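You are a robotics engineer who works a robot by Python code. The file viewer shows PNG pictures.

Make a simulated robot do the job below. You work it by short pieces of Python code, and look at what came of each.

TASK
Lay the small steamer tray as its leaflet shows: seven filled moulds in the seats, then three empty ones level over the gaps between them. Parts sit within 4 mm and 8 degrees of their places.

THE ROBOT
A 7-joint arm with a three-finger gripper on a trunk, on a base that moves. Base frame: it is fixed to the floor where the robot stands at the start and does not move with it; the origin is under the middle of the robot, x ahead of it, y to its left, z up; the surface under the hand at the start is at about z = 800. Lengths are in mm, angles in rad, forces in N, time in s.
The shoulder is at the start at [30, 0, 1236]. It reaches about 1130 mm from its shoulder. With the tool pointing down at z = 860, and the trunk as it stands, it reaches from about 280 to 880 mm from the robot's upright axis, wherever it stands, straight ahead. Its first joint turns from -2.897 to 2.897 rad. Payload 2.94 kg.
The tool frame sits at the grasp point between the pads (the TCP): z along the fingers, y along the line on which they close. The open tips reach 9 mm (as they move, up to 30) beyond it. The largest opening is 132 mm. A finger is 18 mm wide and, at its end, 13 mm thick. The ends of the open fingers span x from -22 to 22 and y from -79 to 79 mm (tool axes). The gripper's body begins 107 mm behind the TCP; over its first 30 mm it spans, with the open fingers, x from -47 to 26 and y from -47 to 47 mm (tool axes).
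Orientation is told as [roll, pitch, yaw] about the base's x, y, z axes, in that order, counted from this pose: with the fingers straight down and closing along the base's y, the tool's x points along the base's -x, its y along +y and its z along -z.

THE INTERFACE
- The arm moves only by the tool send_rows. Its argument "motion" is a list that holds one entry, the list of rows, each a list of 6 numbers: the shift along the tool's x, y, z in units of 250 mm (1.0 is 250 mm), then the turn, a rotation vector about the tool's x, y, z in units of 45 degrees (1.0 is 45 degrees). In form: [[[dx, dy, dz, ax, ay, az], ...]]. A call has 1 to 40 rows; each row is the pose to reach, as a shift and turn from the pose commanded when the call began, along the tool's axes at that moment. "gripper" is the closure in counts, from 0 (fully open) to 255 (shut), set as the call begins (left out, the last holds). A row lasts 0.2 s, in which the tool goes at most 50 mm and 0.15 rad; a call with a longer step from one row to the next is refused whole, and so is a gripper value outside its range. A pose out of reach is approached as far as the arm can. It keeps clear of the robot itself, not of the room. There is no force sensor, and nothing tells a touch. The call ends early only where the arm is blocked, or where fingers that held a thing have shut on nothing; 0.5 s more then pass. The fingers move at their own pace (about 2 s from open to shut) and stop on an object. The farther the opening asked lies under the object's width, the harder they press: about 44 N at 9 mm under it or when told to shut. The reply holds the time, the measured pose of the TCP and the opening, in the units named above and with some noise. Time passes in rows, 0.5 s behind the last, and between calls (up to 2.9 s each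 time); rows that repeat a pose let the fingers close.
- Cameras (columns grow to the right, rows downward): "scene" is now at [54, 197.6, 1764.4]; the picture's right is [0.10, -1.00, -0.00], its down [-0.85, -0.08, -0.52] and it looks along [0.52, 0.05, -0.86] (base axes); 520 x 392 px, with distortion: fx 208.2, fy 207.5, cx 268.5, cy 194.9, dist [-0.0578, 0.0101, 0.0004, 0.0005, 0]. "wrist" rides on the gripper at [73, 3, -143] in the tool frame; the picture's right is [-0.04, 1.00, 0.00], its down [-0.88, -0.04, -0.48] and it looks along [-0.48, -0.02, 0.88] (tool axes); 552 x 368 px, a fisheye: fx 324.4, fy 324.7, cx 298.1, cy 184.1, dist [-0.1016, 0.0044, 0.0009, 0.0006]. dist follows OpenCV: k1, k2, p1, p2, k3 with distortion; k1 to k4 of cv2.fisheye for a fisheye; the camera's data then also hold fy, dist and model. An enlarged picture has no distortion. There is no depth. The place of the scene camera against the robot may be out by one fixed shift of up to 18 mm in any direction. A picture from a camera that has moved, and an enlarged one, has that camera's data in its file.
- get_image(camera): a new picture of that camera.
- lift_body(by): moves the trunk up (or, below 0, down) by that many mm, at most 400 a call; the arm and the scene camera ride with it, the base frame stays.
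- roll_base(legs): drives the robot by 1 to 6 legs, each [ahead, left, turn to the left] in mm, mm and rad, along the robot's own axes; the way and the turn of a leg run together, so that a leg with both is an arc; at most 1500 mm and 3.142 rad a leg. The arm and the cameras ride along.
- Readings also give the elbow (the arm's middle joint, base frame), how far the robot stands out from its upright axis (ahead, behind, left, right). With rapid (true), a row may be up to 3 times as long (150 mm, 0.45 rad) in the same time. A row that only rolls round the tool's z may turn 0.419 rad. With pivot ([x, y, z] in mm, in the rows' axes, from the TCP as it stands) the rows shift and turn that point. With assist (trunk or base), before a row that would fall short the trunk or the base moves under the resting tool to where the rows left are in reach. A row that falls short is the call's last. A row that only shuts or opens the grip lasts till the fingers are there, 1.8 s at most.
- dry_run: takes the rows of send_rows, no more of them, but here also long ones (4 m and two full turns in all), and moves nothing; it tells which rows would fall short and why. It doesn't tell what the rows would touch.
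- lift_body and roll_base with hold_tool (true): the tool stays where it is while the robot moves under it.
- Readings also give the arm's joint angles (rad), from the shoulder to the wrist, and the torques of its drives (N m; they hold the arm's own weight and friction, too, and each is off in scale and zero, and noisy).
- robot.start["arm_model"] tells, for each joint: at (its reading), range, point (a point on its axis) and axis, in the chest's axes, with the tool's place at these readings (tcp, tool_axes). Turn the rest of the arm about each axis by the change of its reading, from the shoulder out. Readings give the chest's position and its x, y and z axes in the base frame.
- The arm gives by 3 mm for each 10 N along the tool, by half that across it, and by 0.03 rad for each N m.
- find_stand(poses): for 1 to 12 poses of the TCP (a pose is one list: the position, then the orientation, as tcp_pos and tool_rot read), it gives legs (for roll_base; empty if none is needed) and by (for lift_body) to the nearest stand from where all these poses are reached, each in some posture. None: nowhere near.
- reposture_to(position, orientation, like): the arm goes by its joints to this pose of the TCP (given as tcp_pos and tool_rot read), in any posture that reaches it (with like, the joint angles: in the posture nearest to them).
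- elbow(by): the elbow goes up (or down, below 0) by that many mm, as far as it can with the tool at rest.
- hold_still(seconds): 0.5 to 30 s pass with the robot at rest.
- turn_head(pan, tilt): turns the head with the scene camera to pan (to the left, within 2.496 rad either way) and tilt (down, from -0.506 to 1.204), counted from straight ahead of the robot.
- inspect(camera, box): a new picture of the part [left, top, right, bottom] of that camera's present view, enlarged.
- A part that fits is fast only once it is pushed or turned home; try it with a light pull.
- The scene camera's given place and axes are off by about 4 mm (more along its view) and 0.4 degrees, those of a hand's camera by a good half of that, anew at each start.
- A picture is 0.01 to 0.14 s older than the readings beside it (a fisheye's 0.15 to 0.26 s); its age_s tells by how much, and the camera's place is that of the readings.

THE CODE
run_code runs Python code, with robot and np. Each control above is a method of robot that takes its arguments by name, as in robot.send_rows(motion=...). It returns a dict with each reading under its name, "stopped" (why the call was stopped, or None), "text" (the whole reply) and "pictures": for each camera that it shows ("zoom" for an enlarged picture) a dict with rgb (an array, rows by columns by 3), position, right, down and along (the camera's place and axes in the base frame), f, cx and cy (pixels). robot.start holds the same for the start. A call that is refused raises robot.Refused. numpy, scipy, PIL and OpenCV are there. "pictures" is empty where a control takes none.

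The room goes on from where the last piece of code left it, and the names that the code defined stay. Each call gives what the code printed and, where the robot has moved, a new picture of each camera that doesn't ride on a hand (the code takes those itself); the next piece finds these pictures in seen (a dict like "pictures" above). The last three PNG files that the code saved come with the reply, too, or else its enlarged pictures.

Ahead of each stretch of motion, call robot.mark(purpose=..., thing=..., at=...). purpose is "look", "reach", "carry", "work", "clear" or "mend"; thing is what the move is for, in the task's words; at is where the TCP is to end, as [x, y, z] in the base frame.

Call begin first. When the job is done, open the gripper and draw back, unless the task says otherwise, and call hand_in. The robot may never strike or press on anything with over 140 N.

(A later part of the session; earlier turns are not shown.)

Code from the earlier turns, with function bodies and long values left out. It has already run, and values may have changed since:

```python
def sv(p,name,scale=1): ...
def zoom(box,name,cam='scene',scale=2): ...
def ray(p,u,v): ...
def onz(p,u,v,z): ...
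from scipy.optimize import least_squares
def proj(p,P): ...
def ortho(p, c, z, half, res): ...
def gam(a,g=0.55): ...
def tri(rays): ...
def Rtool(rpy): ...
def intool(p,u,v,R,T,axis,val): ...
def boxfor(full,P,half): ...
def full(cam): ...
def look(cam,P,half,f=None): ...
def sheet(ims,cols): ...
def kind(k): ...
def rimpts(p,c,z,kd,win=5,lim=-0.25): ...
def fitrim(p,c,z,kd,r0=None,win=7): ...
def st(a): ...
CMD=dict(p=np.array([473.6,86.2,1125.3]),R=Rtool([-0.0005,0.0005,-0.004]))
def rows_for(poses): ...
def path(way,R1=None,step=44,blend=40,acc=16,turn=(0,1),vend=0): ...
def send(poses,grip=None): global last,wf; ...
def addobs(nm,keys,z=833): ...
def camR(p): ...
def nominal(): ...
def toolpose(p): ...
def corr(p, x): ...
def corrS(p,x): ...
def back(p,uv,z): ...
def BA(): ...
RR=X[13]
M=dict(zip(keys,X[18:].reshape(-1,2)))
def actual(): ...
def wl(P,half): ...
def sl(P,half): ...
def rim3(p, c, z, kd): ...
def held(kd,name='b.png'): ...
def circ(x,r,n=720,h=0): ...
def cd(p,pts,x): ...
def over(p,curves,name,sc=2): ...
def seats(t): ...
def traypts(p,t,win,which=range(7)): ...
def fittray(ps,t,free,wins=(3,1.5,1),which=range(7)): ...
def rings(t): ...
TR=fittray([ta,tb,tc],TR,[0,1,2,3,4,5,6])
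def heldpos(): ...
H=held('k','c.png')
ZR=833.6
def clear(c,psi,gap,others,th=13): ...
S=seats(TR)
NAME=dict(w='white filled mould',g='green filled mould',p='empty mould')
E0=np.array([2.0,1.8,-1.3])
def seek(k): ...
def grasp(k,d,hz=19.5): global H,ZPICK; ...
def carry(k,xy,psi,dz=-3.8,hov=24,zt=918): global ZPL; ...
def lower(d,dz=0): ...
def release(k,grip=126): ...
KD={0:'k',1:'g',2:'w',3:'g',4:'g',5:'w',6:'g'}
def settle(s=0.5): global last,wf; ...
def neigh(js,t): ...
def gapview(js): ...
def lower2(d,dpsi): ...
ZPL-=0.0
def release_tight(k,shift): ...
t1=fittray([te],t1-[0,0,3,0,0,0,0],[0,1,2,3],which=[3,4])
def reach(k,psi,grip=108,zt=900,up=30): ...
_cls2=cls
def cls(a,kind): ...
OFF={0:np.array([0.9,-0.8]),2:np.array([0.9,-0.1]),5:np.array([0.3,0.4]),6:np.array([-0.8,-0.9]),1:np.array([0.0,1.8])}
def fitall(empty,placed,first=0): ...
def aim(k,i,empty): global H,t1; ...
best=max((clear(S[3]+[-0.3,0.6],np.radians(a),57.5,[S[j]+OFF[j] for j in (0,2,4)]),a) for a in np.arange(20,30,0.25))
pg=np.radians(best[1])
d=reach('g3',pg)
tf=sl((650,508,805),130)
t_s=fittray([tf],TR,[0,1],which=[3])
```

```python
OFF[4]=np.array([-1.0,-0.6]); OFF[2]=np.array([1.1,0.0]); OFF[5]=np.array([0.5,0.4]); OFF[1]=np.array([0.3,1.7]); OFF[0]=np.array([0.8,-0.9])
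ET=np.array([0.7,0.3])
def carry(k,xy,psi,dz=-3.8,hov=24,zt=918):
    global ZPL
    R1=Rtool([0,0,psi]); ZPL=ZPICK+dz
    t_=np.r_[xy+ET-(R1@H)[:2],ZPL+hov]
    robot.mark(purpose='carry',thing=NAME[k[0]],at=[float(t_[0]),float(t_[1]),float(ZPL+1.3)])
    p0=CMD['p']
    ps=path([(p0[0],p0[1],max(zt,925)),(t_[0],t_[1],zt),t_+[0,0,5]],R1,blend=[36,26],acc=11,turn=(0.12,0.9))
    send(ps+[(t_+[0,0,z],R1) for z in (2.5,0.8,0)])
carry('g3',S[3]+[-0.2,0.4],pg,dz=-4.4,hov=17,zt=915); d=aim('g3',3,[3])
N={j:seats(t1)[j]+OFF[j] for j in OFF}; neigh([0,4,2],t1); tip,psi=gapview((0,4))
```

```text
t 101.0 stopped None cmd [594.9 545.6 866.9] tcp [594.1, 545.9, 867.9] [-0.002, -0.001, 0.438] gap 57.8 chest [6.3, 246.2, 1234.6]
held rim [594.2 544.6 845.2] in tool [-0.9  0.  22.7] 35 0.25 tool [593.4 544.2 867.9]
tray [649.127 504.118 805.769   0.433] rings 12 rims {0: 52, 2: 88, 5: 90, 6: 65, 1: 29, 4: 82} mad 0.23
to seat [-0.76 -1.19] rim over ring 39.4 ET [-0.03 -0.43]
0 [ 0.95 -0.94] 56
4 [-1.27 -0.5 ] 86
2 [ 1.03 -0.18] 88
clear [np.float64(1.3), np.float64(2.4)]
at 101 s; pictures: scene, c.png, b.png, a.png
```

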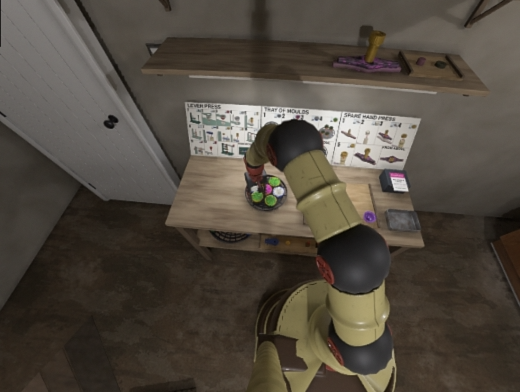

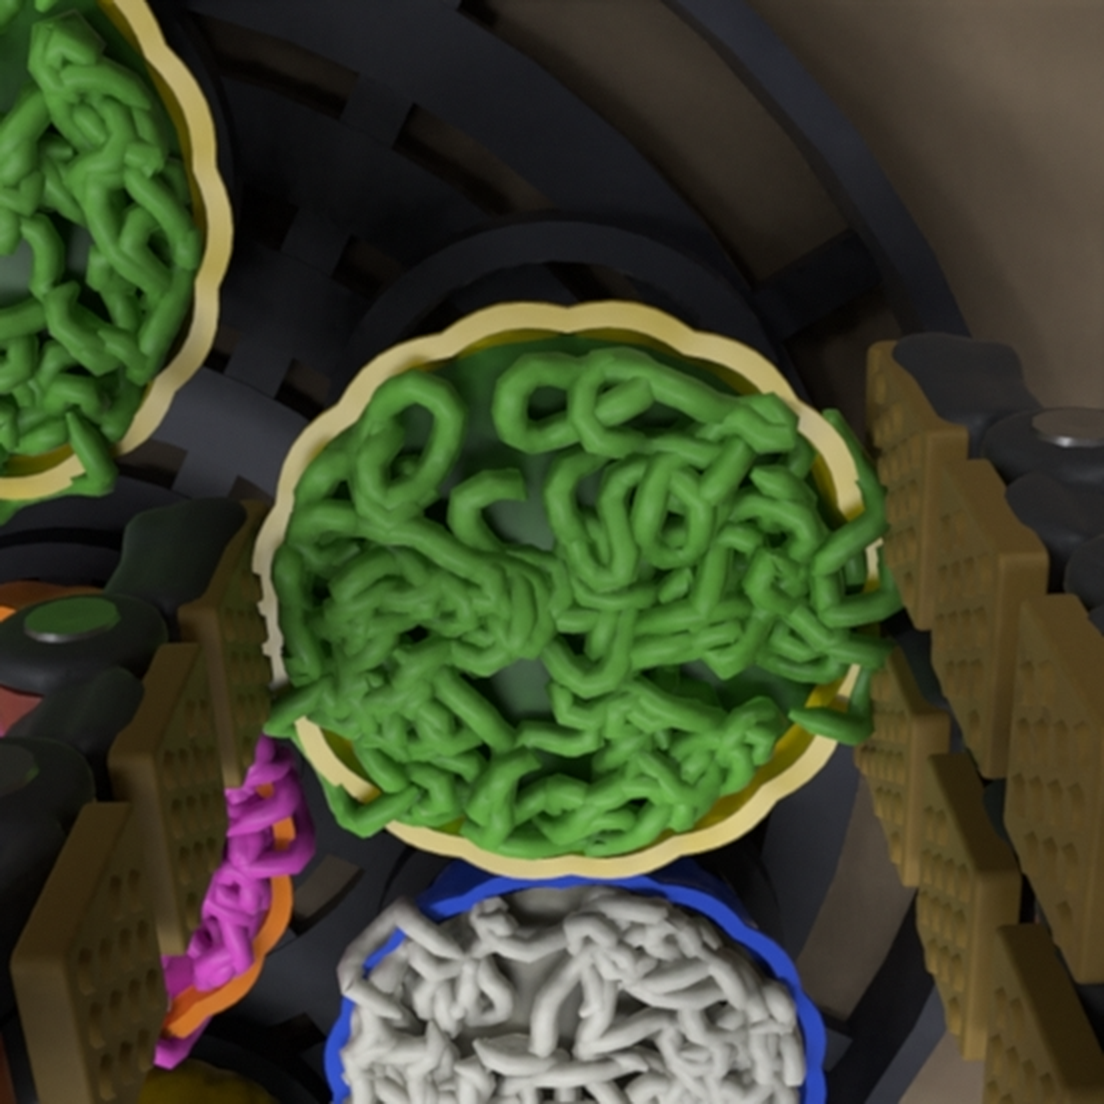

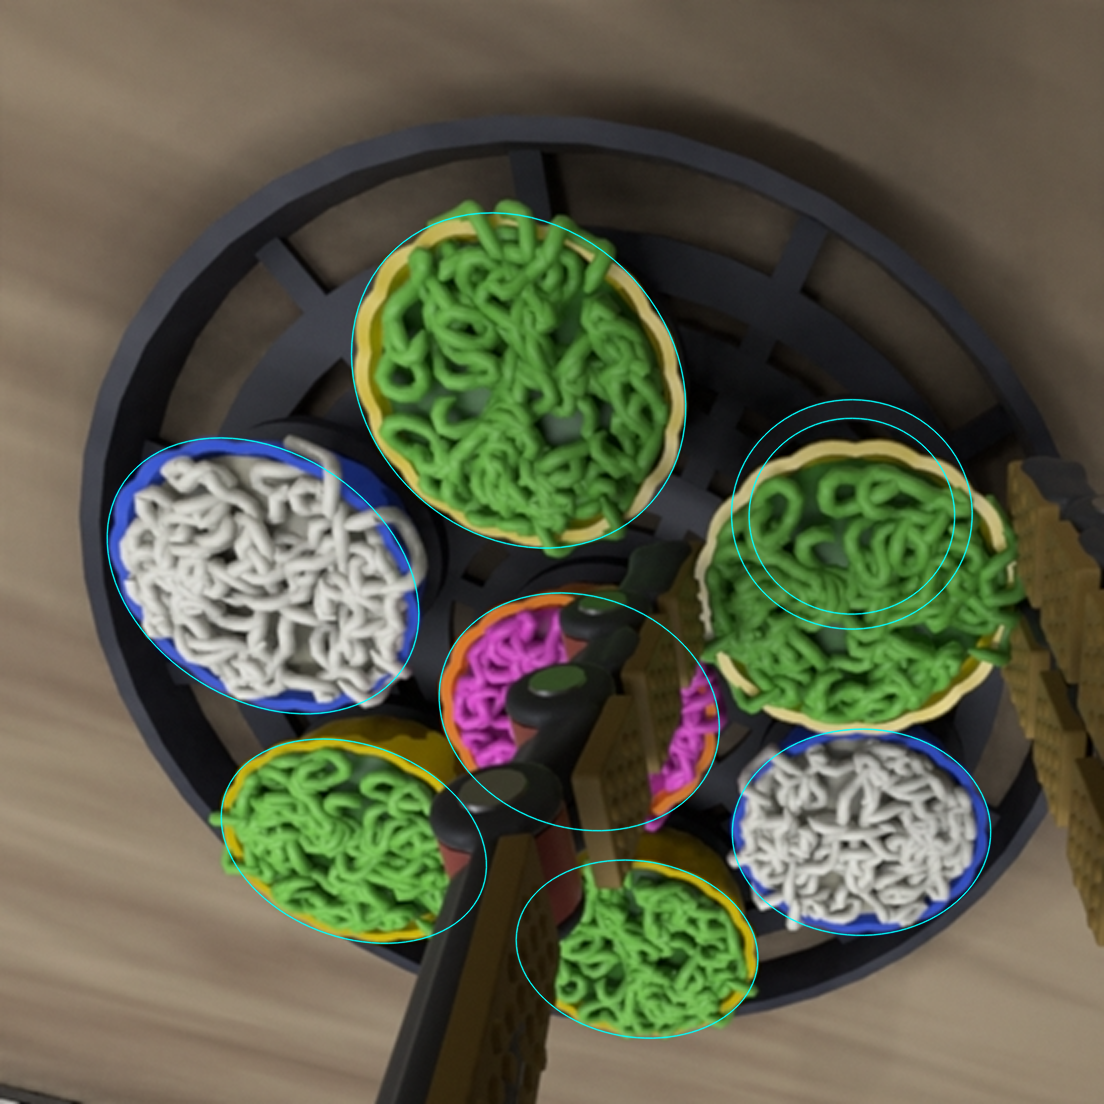

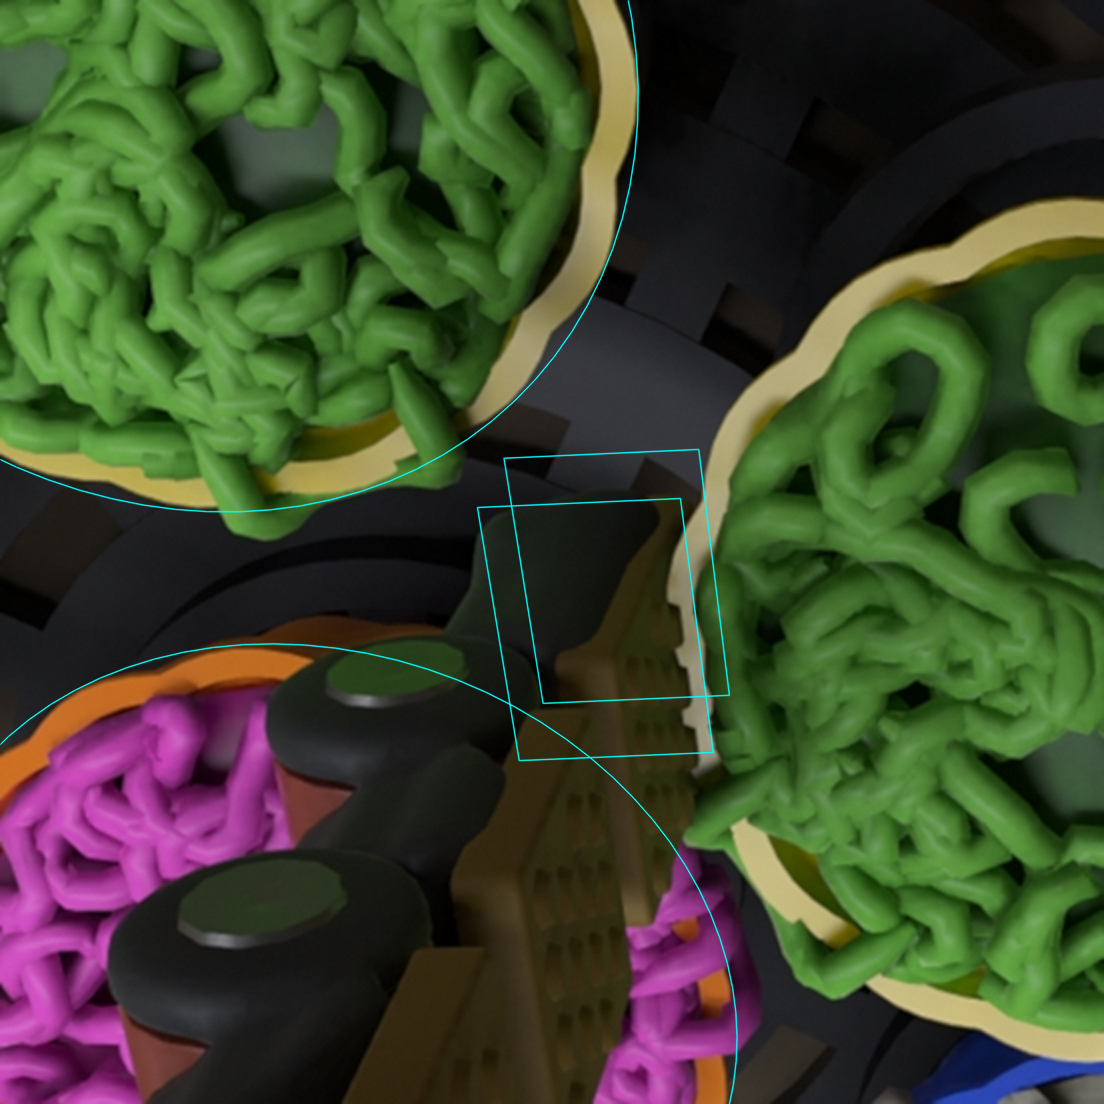

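```python
ZPL+=0.3
lower2(np.array([-0.6,-0.4]),0.0)
d=aim('g3',3,[3]); N={j:seats(t1)[j]+OFF[j] for j in OFF}; neigh([0,4,2],t1); tip,psi=gapview((0,4))
assert np.linalg.norm(d)<2.5 and heldpos()[2]-t1[2]<25.5
OFF[3]=-d
release_tight('g3',np.array([-0.1,0.2]))
t1=fitall([],[0,1,2,4,5,6],first=4); N=neigh(range(7),t1)
sv(sl((650,508,805),130),'c.png',2)
```

```text
t 102.6 stopped None cmd [594.3 545.2 850.2] tcp [592.8, 544.1, 852.1] [-0.002, -0.001, 0.438] gap 57.8 chest [6.4, 246.3, 1234.6]
held rim [592.  544.  828.4] in tool [-0.9  0.1 22.9] 56 0.27 tool [591.2 543.5 851.3]
tray [647.941 505.032 804.83    0.433] rings 6 rims {0: 51, 2: 88, 5: 87, 6: 58, 1: 23, 4: 83} mad 0.24
to seat [0.2 0.3] rim over ring 23.6 ET [0.35 0.75]
0 [ 1.01 -0.9 ] 49
4 [-1.2  -0.36] 76
2 [ 1.08 -0.17] 85
clear [np.float64(2.0), np.float64(0.5)]
t 105.1 stopped None cmd [594.2 545.4 870.2] tcp [592.4, 544.9, 870.0] [0.001, 0.001, 0.439] gap 62.3 chest [6.1, 246.1, 1234.6]
tray [648.372 505.616 806.196   0.432] rings 0 rims {0: 56, 1: 42, 2: 88, 4: 89, 5: 89, 6: 58} mad 0.24
0 [ 0.88 -0.87] 51
1 [0.2  1.99] 38
2 [ 1.04 -0.15] 88
3 [-0.42 -0.48] 67
4 [-1.11 -0.38] 85
5 [0.71 0.3 ] 90
6 [-0.76 -1.2 ] 57
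at 105 s; pictures: scene, a.png, b.png, c.png
```

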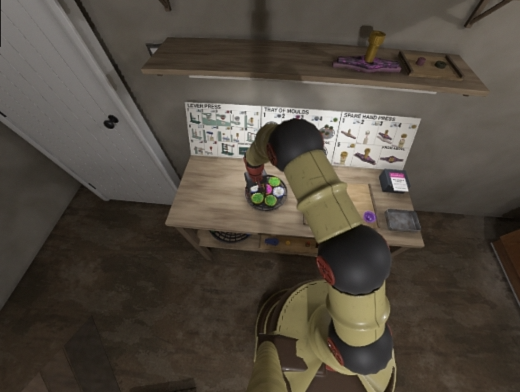

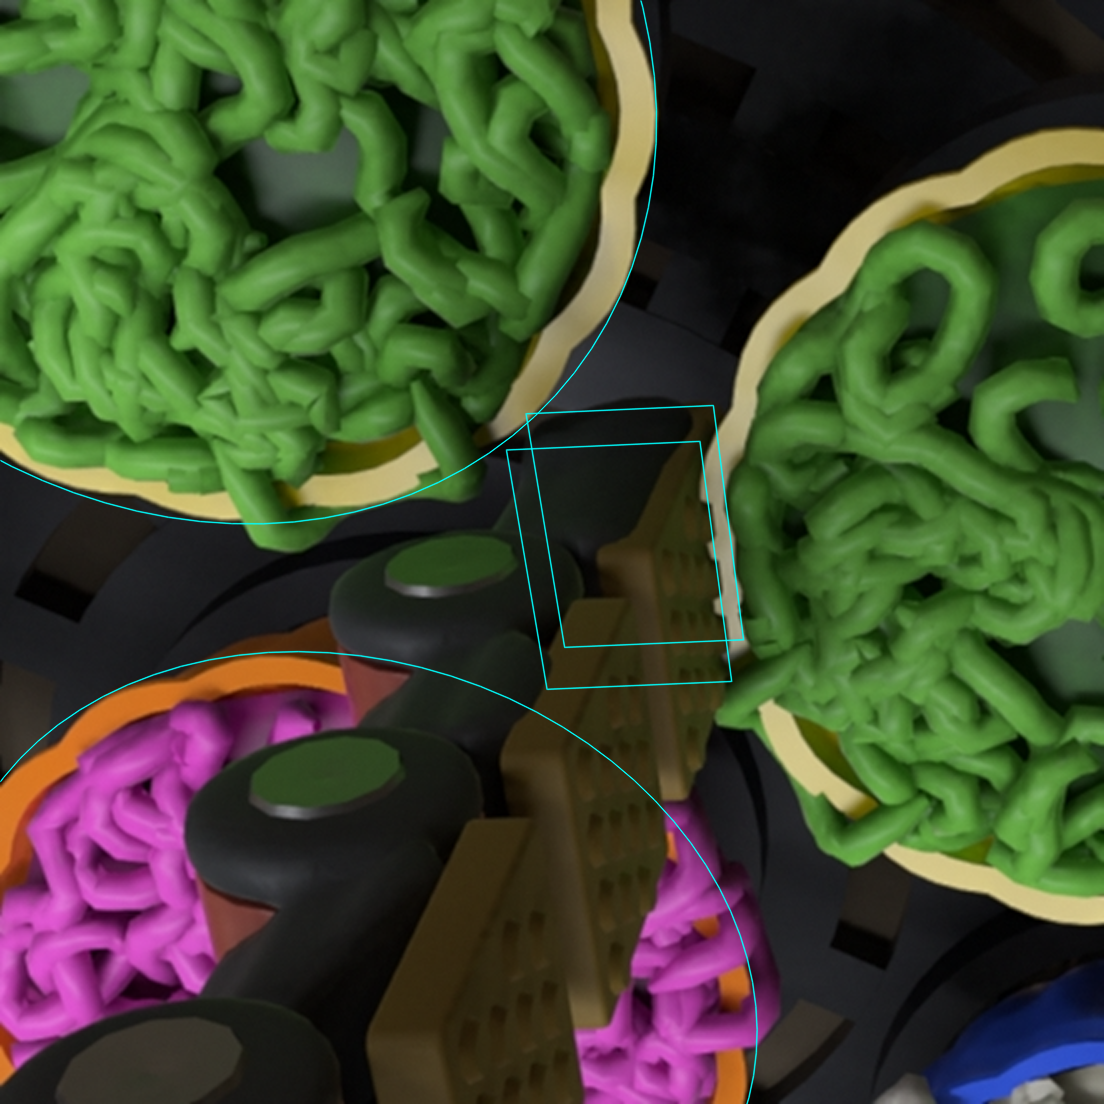

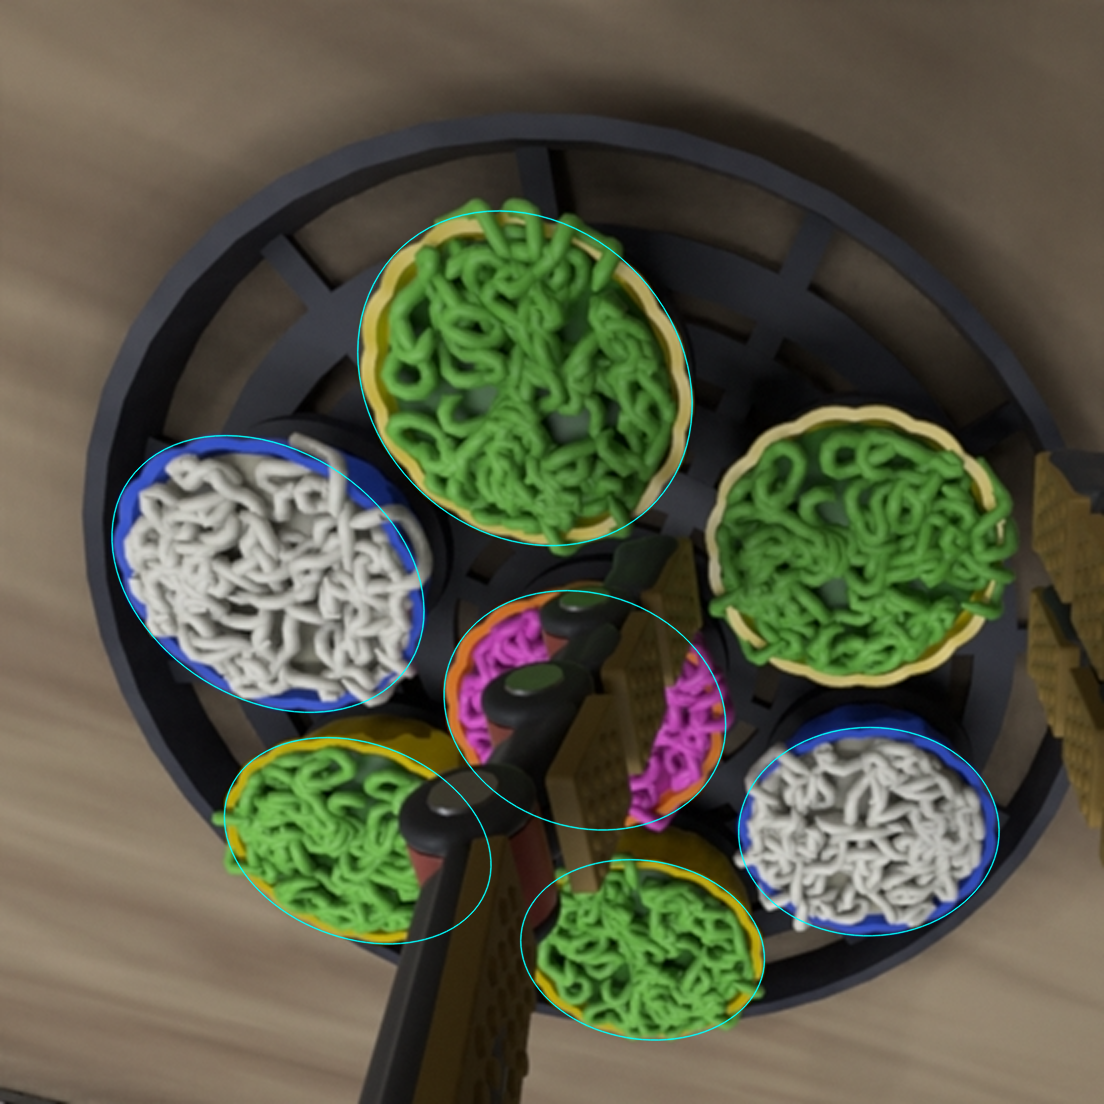

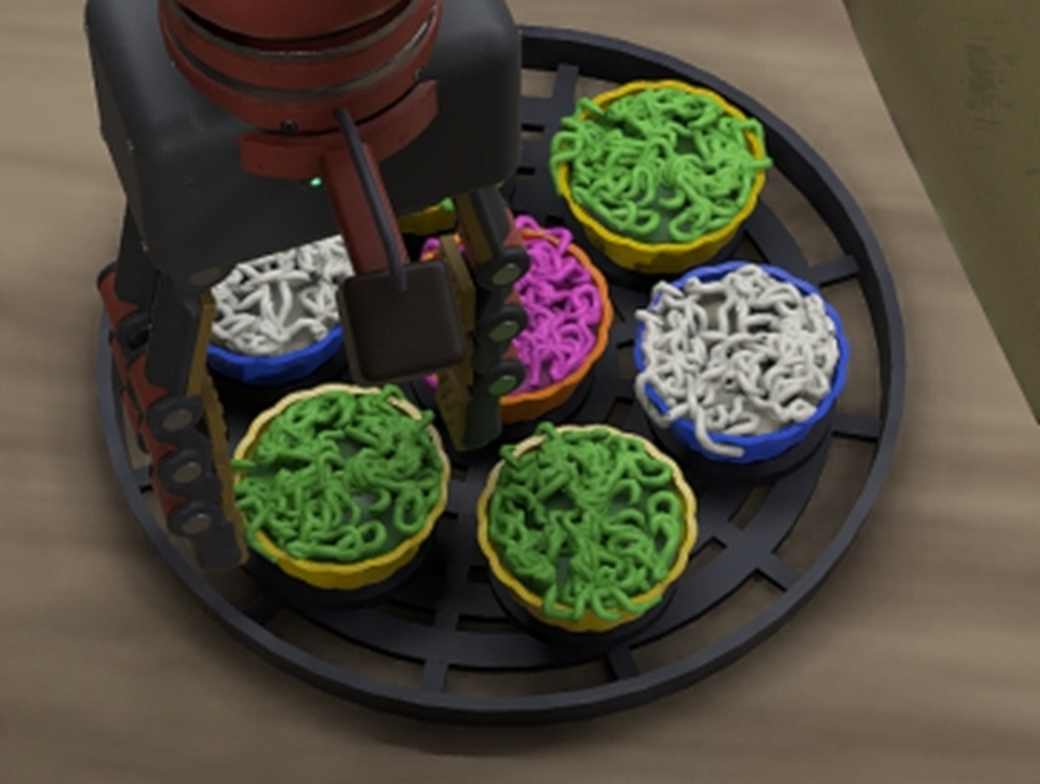

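```python
OFF[3]=np.array([-0.4,-0.4]); OFF[4]=np.array([-1.1,-0.5]); OFF[0]=np.array([0.9,-0.9])
def gaps(t):
    s=seats(t); return np.array([(s[0]+s[5]+s[6])/3,(s[0]+s[1]+s[2])/3,(s[0]+s[3]+s[4])/3])
G=gaps(TR); GO=np.array([(OFF[0]+OFF[5]+OFF[6])/3,(OFF[0]+OFF[1]+OFF[2])/3,(OFF[0]+OFF[3]+OFF[4])/3]); print(G,GO)
print(clear(G[1],np.radians(45),76,[G[0]]),[(a,clear(G[2],np.radians(a),70,G[:2])) for a in (-10,-5,0,5,10)])
def aimp(i,placed,first):
    global H,t1
    H=held('p','c.png'); t1=fitall([],placed,first)
    d=gaps(t1)[i]-heldpos()[:2]; print('to gap',d.round(2),'rim over lower rims',(heldpos()[2]-t1[2]-23.6).round(1),'ET',(CMD['p'][:2]+d+(CMD['R']@H)[:2]-G[i]).round(2))
    return d
ET=np.array([0.5,0.3]); pp_=np.radians(25)
d=reach('p1',pp_); grasp('p1',0.5*d)
carry('p1',G[0]+GO[0]*0.7,pp_,dz=-4.2+30.5,hov=14,zt=925); d=aimp(0,list(range(7)),4)
```

```text
[[667.3673 470.3152]
 [673.4079 538.2068]
 [611.5917 509.4923]] [[ 0.2    -0.4667]
 [ 0.7667  0.2667]
 [-0.2    -0.6   ]]
13.3 [(-10, np.float64(3.9)), (-5, np.float64(7.1)), (0, np.float64(10.3)), (5, np.float64(13.1)), (10, np.float64(9.1))]
t 108.7 stopped None cmd [704.4 169.2 873.8] tcp [702.2, 168.7, 876.3] [0.001, 0.003, 0.439] gap 76.4 chest [8.7, 242.6, 1234.8]
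mould [702.7 167.3 834.2] n 128 0.28 vs map [ 0.3 -0.1] vs tool [ 0.6 -0.2] age 0.256
t 110.0 stopped None cmd [704.7 169.1 851.8] tcp [702.7, 169.5, 851.9] [0.001, 0.003, 0.439] gap 76.4 chest [8.7, 242.6, 1234.8]
held rim [702.9 165.6 831.4] in tool [ 0.6 -1.4 20.5] 125 0.28 tool [702.9 167.1 852. ]
t 111.0 stopped None cmd [704.7 169.1 851.8] tcp [703.4, 168.5, 852.8] [0.0, 0.005, 0.439] gap 56.8 chest [8.7, 242.6, 1234.8]
held rim [702.3 168.1 832.7] in tool [ 0.3  0.2 19.5] 124 0.3 tool [702.7 168.2 852.2]
t 115.2 stopped None cmd [668.4 470.3 892.1] tcp [666.4, 470.7, 895.1] [0.0, 0.005, 0.439] gap 56.8 chest [8.1, 245.1, 1234.6]
held rim [665.1 468.6 874.7] in tool [ 0.1  0.2 19.8] 122 0.35 tool [665.4 468.5 894.5]
tray [648.05  504.006 806.476   0.432] rings 0 rims {1: 46, 2: 62, 3: 77, 4: 127, 5: 120, 6: 40} mad 0.24
to gap [-0.58 -0.36] rim over lower rims 44.6 ET [ 0.2  -0.24]
at 115 s; pictures: scene, a.png, c.png, b.png
```

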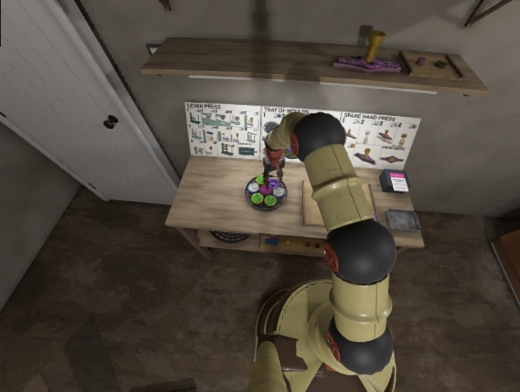

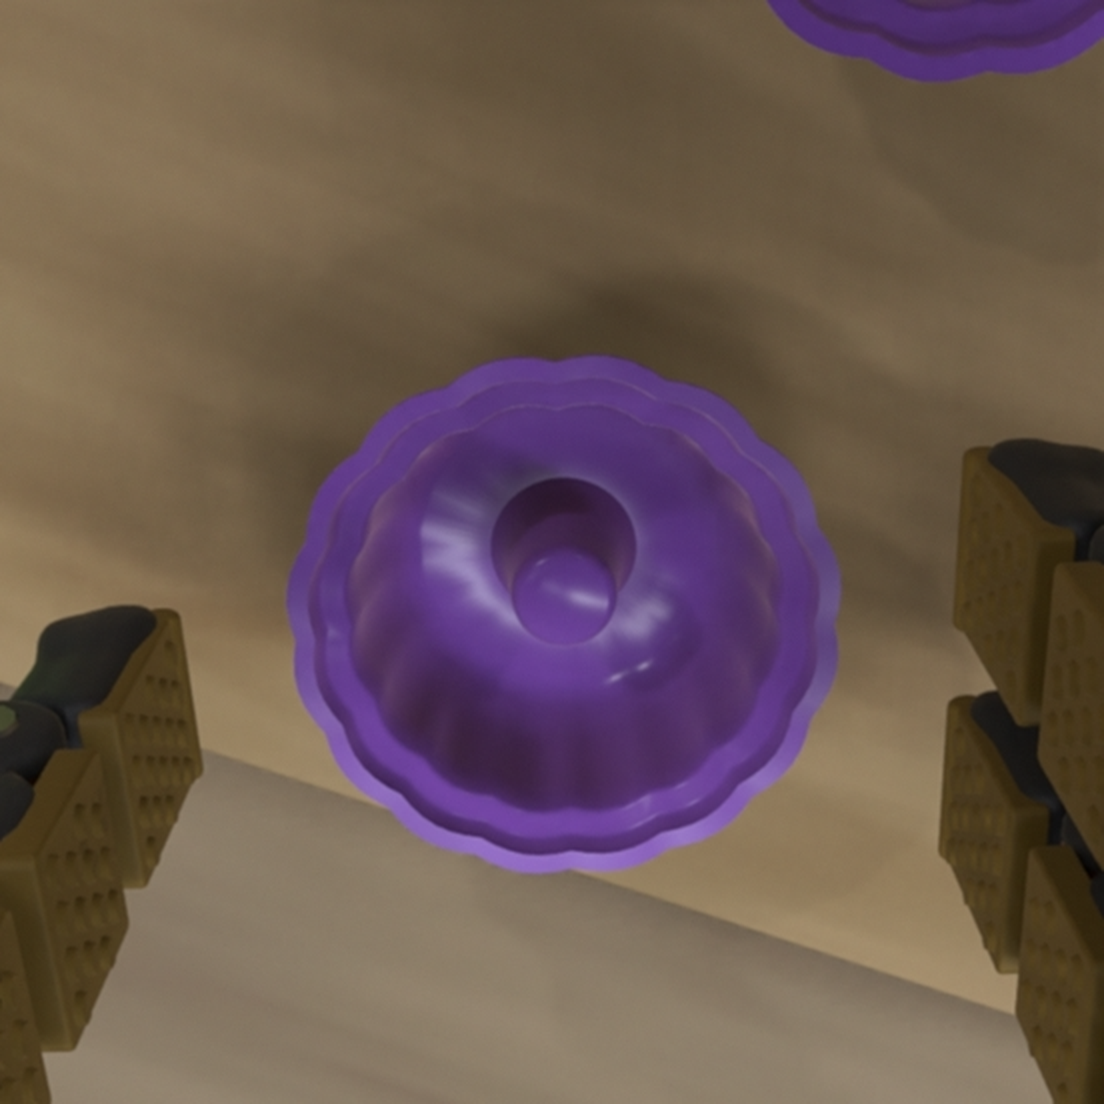

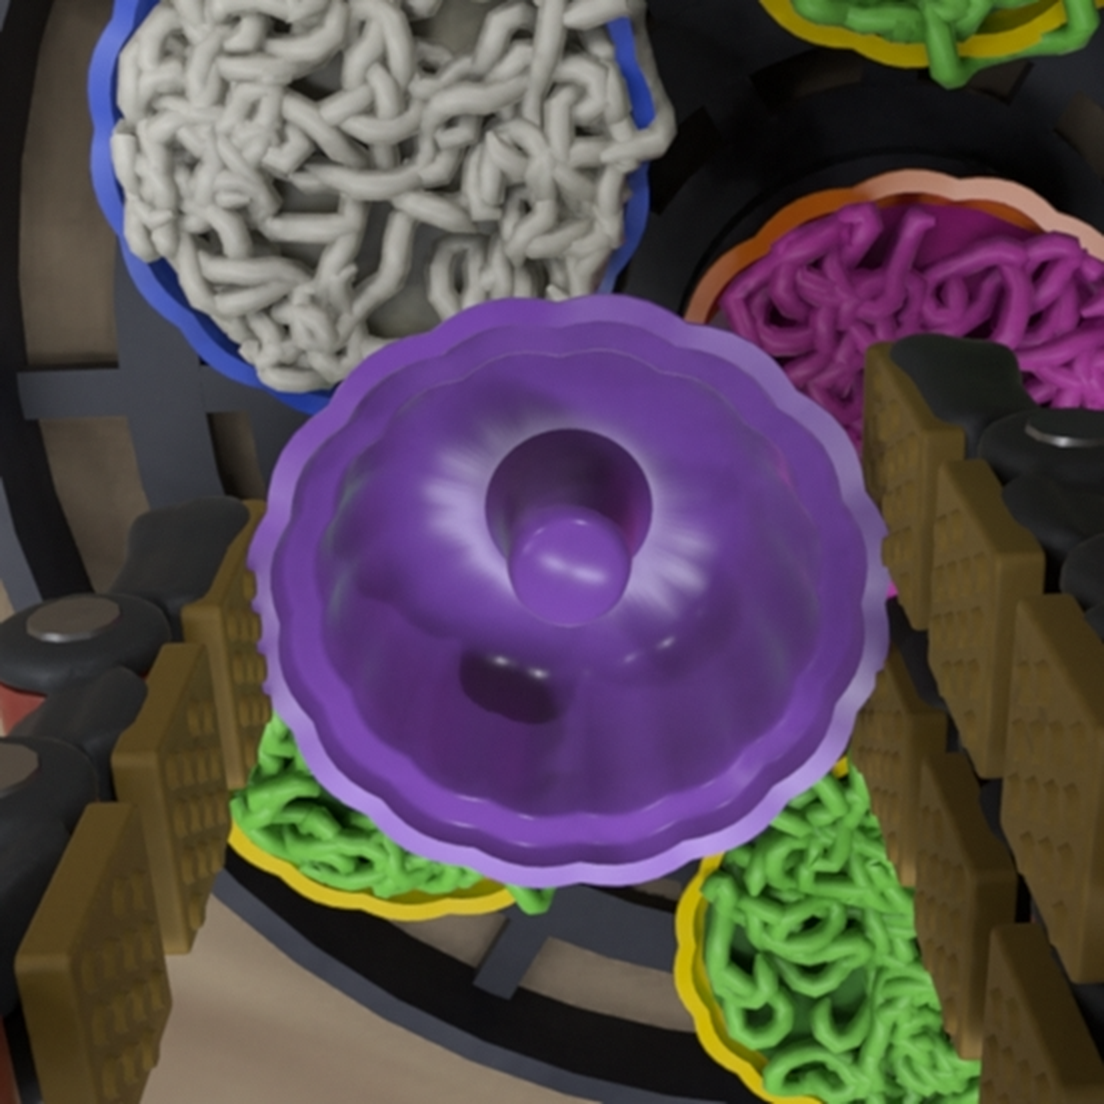

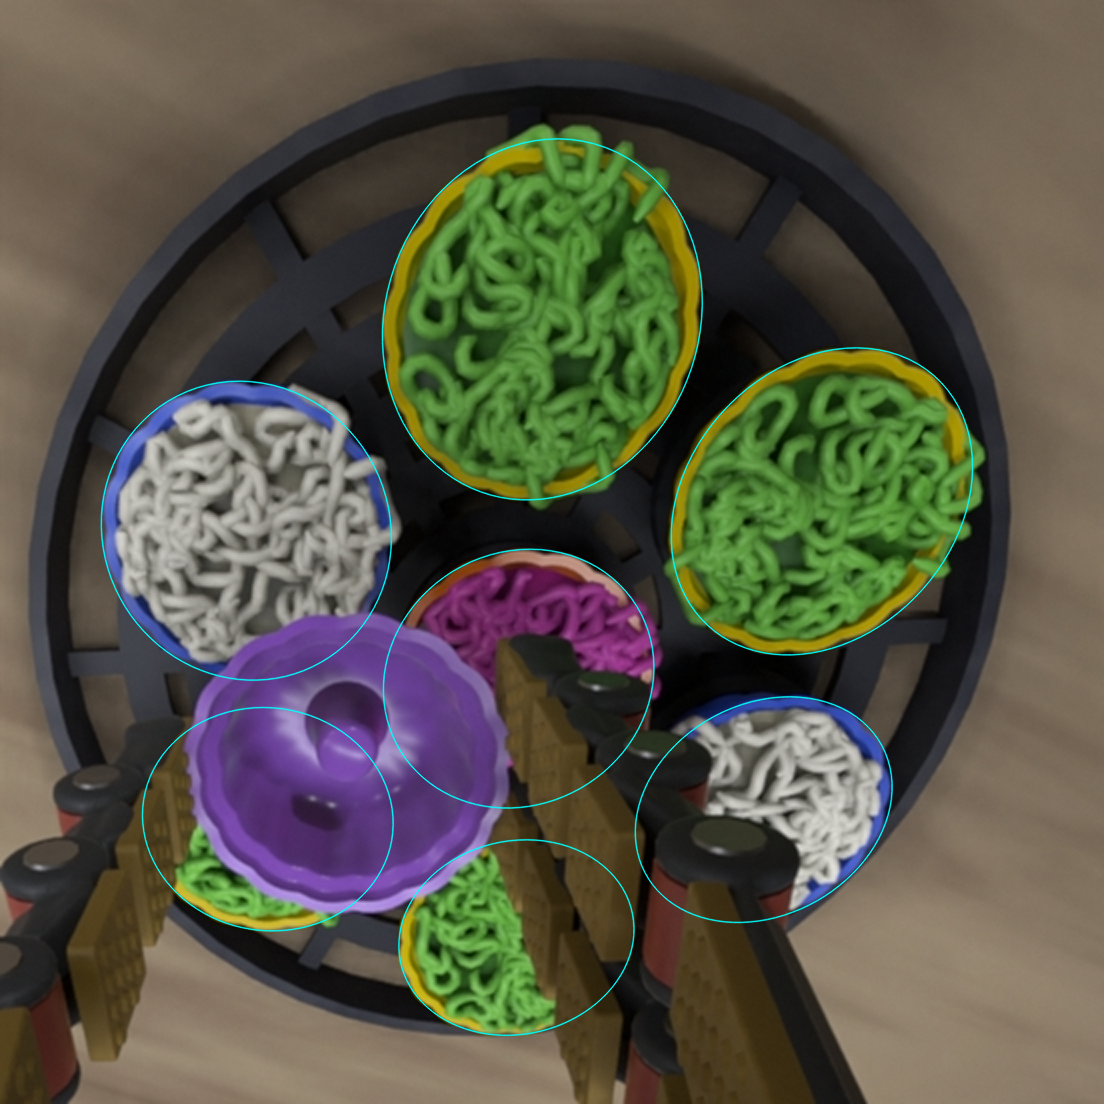

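```python
ZPL-=0.4
lower2(np.array([-0.4,-0.4]),0.0); d=aimp(0,list(range(7)),4); N=neigh([5,6],t1)
sv(sl((660,480,835),70),'a.png',2)
```

```text
t 116.7 stopped None cmd [668.  469.9 877.7] tcp [664.4, 469.1, 879.4] [0.0, 0.005, 0.439] gap 56.8 chest [8.2, 245.1, 1234.6]
held rim [665.5 468.1 862.1] in tool [ 0.3  0.3 19.6] 123 0.35 tool [665.9 468.  881.6]
tray [649.209 504.479 806.086   0.432] rings 0 rims {0: 10, 1: 44, 2: 64, 3: 77, 4: 127, 5: 118, 6: 42} mad 0.24
to gap [0.19 0.68] rim over lower rims 32.4 ET [0.43 0.38]
5 [0.44 0.51] 122
6 [-0.67 -0.99] 41
at 117 s; pictures: scene, c.png, b.png, a.png
```

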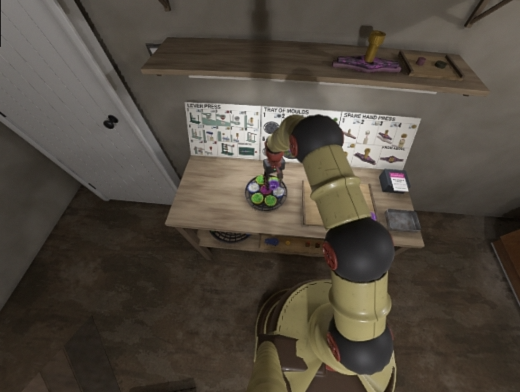

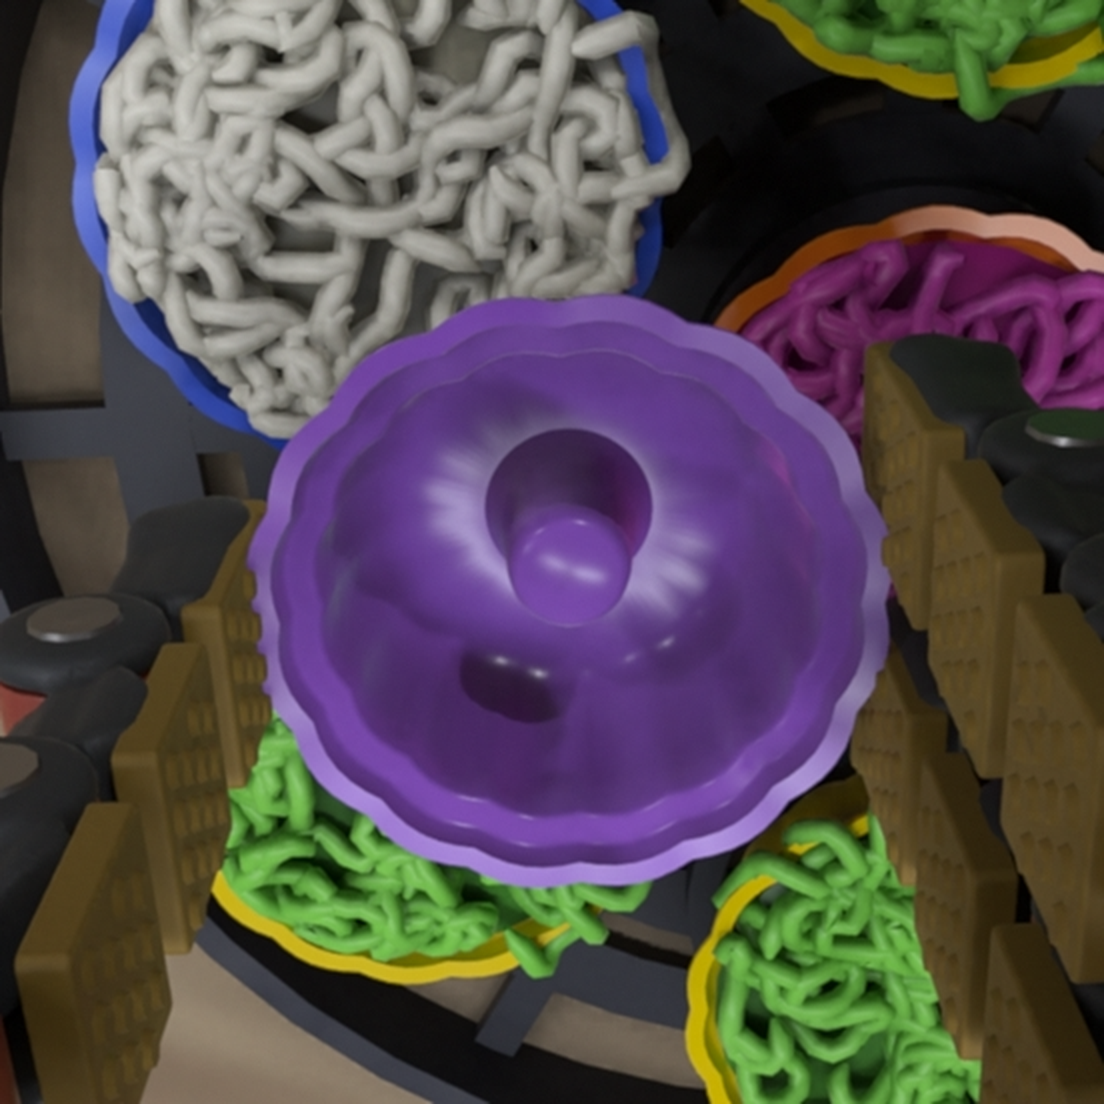

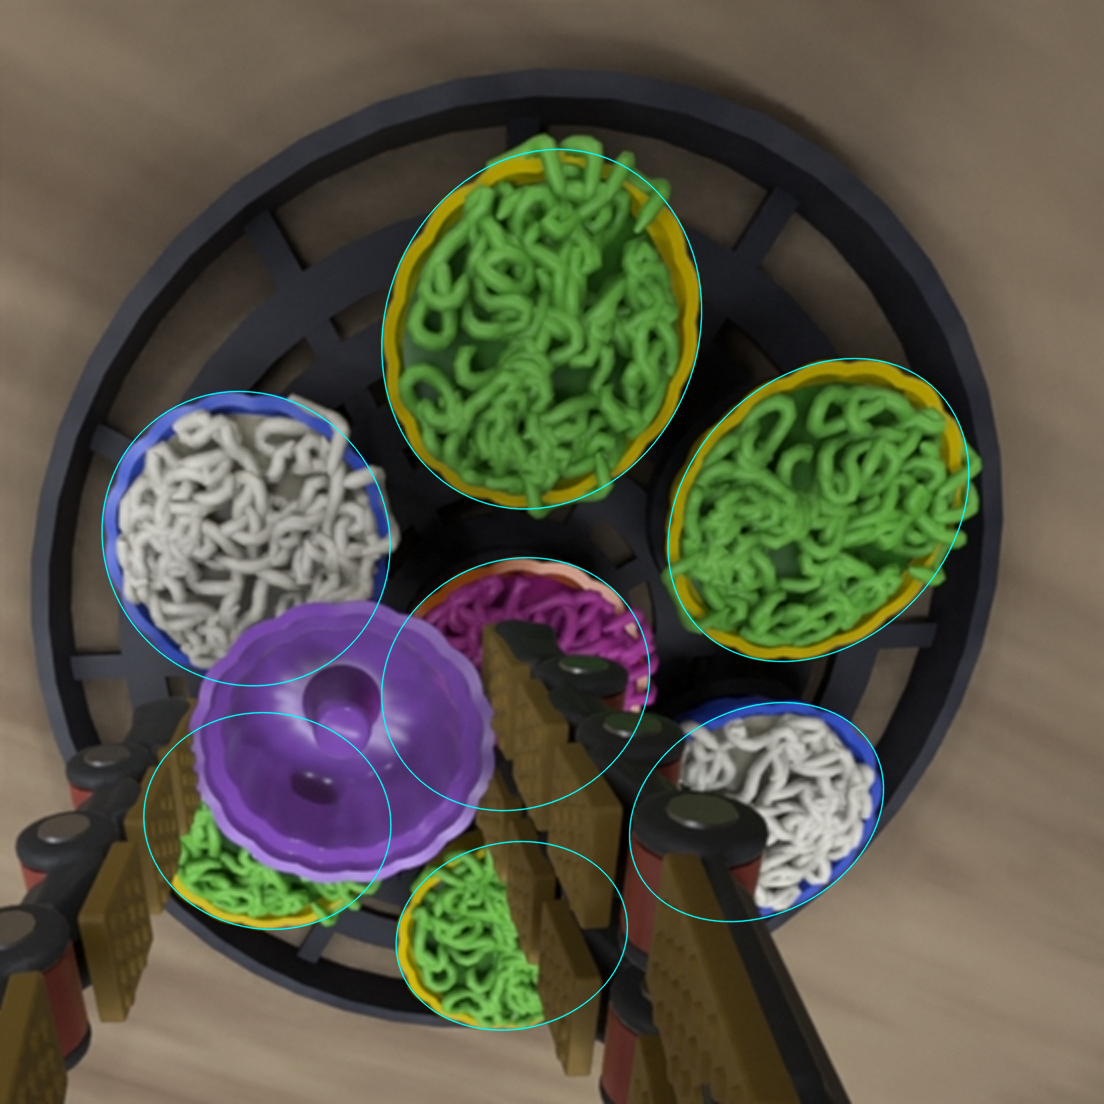

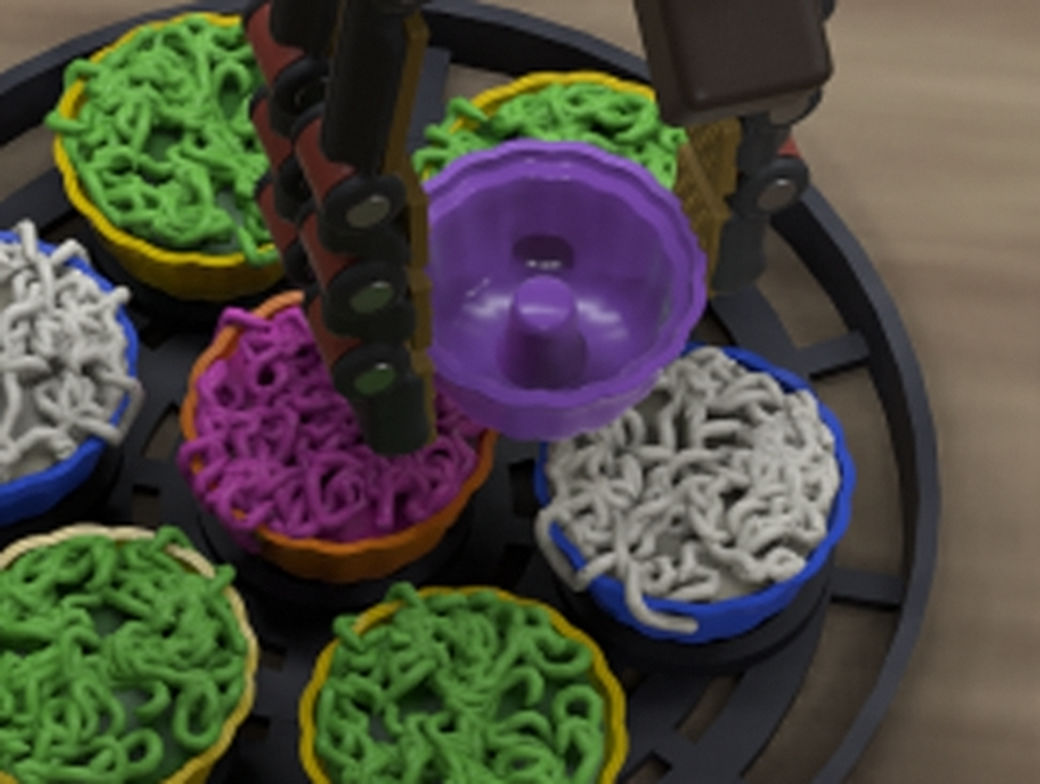

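```python
def releasep(dz,grip=124):
    robot.mark(purpose='clear',thing='empty mould',at=actual().tolist())
    p=CMD['p']+[0,0,dz]; send([(p,CMD['R'])]*3,grip)
def pose5(p,c,kd,lim=-0.25):
    P,n,sd=rim3(p,c[:2],c[2],kd); U=proj(p,rimpts(p,P[:2],P[2],kd,3,lim))
    D=p['along']+((U[:,0]-p['cx'])/p['f'])[:,None]*p['right']+((U[:,1]-p['cy'])/p['f'])[:,None]*p['down']
    def f(x):
        n=np.array([x[3],x[4],1.]);Q=p['position']+D*(((x[:3]-p['position'])@n)/(D@n))[:,None];return np.linalg.norm(Q-x[:3],axis=1)-RR
    s=least_squares(f,[*P,0,0],loss='cauchy',f_scale=0.6,x_scale='jac');return s.x[:3].round(1),np.degrees(s.x[3:]).round(1)
releasep(-1.0); d=aimp(0,list(range(7)),4); N=neigh([5,6],t1)
print(pose5(wl(heldpos(),48),heldpos(),'p'))
sv(sl((660,480,835),70),'a.png',2)
```

```text
t 118.1 stopped None cmd [668.  469.9 876.7] tcp [666.7, 470.2, 878.6] [-0.003, 0.008, 0.44] gap 68.2 chest [8.2, 245.1, 1234.6]
held rim [664.5 469.7 860.2] in tool [ 1.1  0.3 18.2] 124 0.31 tool [665.7 470.  878.4]
tray [649.627 505.981 805.023   0.43 ] rings 0 rims {0: 17, 1: 44, 2: 55, 3: 78, 4: 127, 5: 122, 6: 51} mad 0.24
to gap [1.5  0.52] rim over lower rims 31.6 ET [ 0.99 -0.12]
5 [0.44 0.52] 117
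6 [-0.67 -0.93] 52
(array([664.5, 469.5, 860. ]), array([-0.3, -1.4]))
at 118 s; pictures: scene, c.png, b.png, a.png
```

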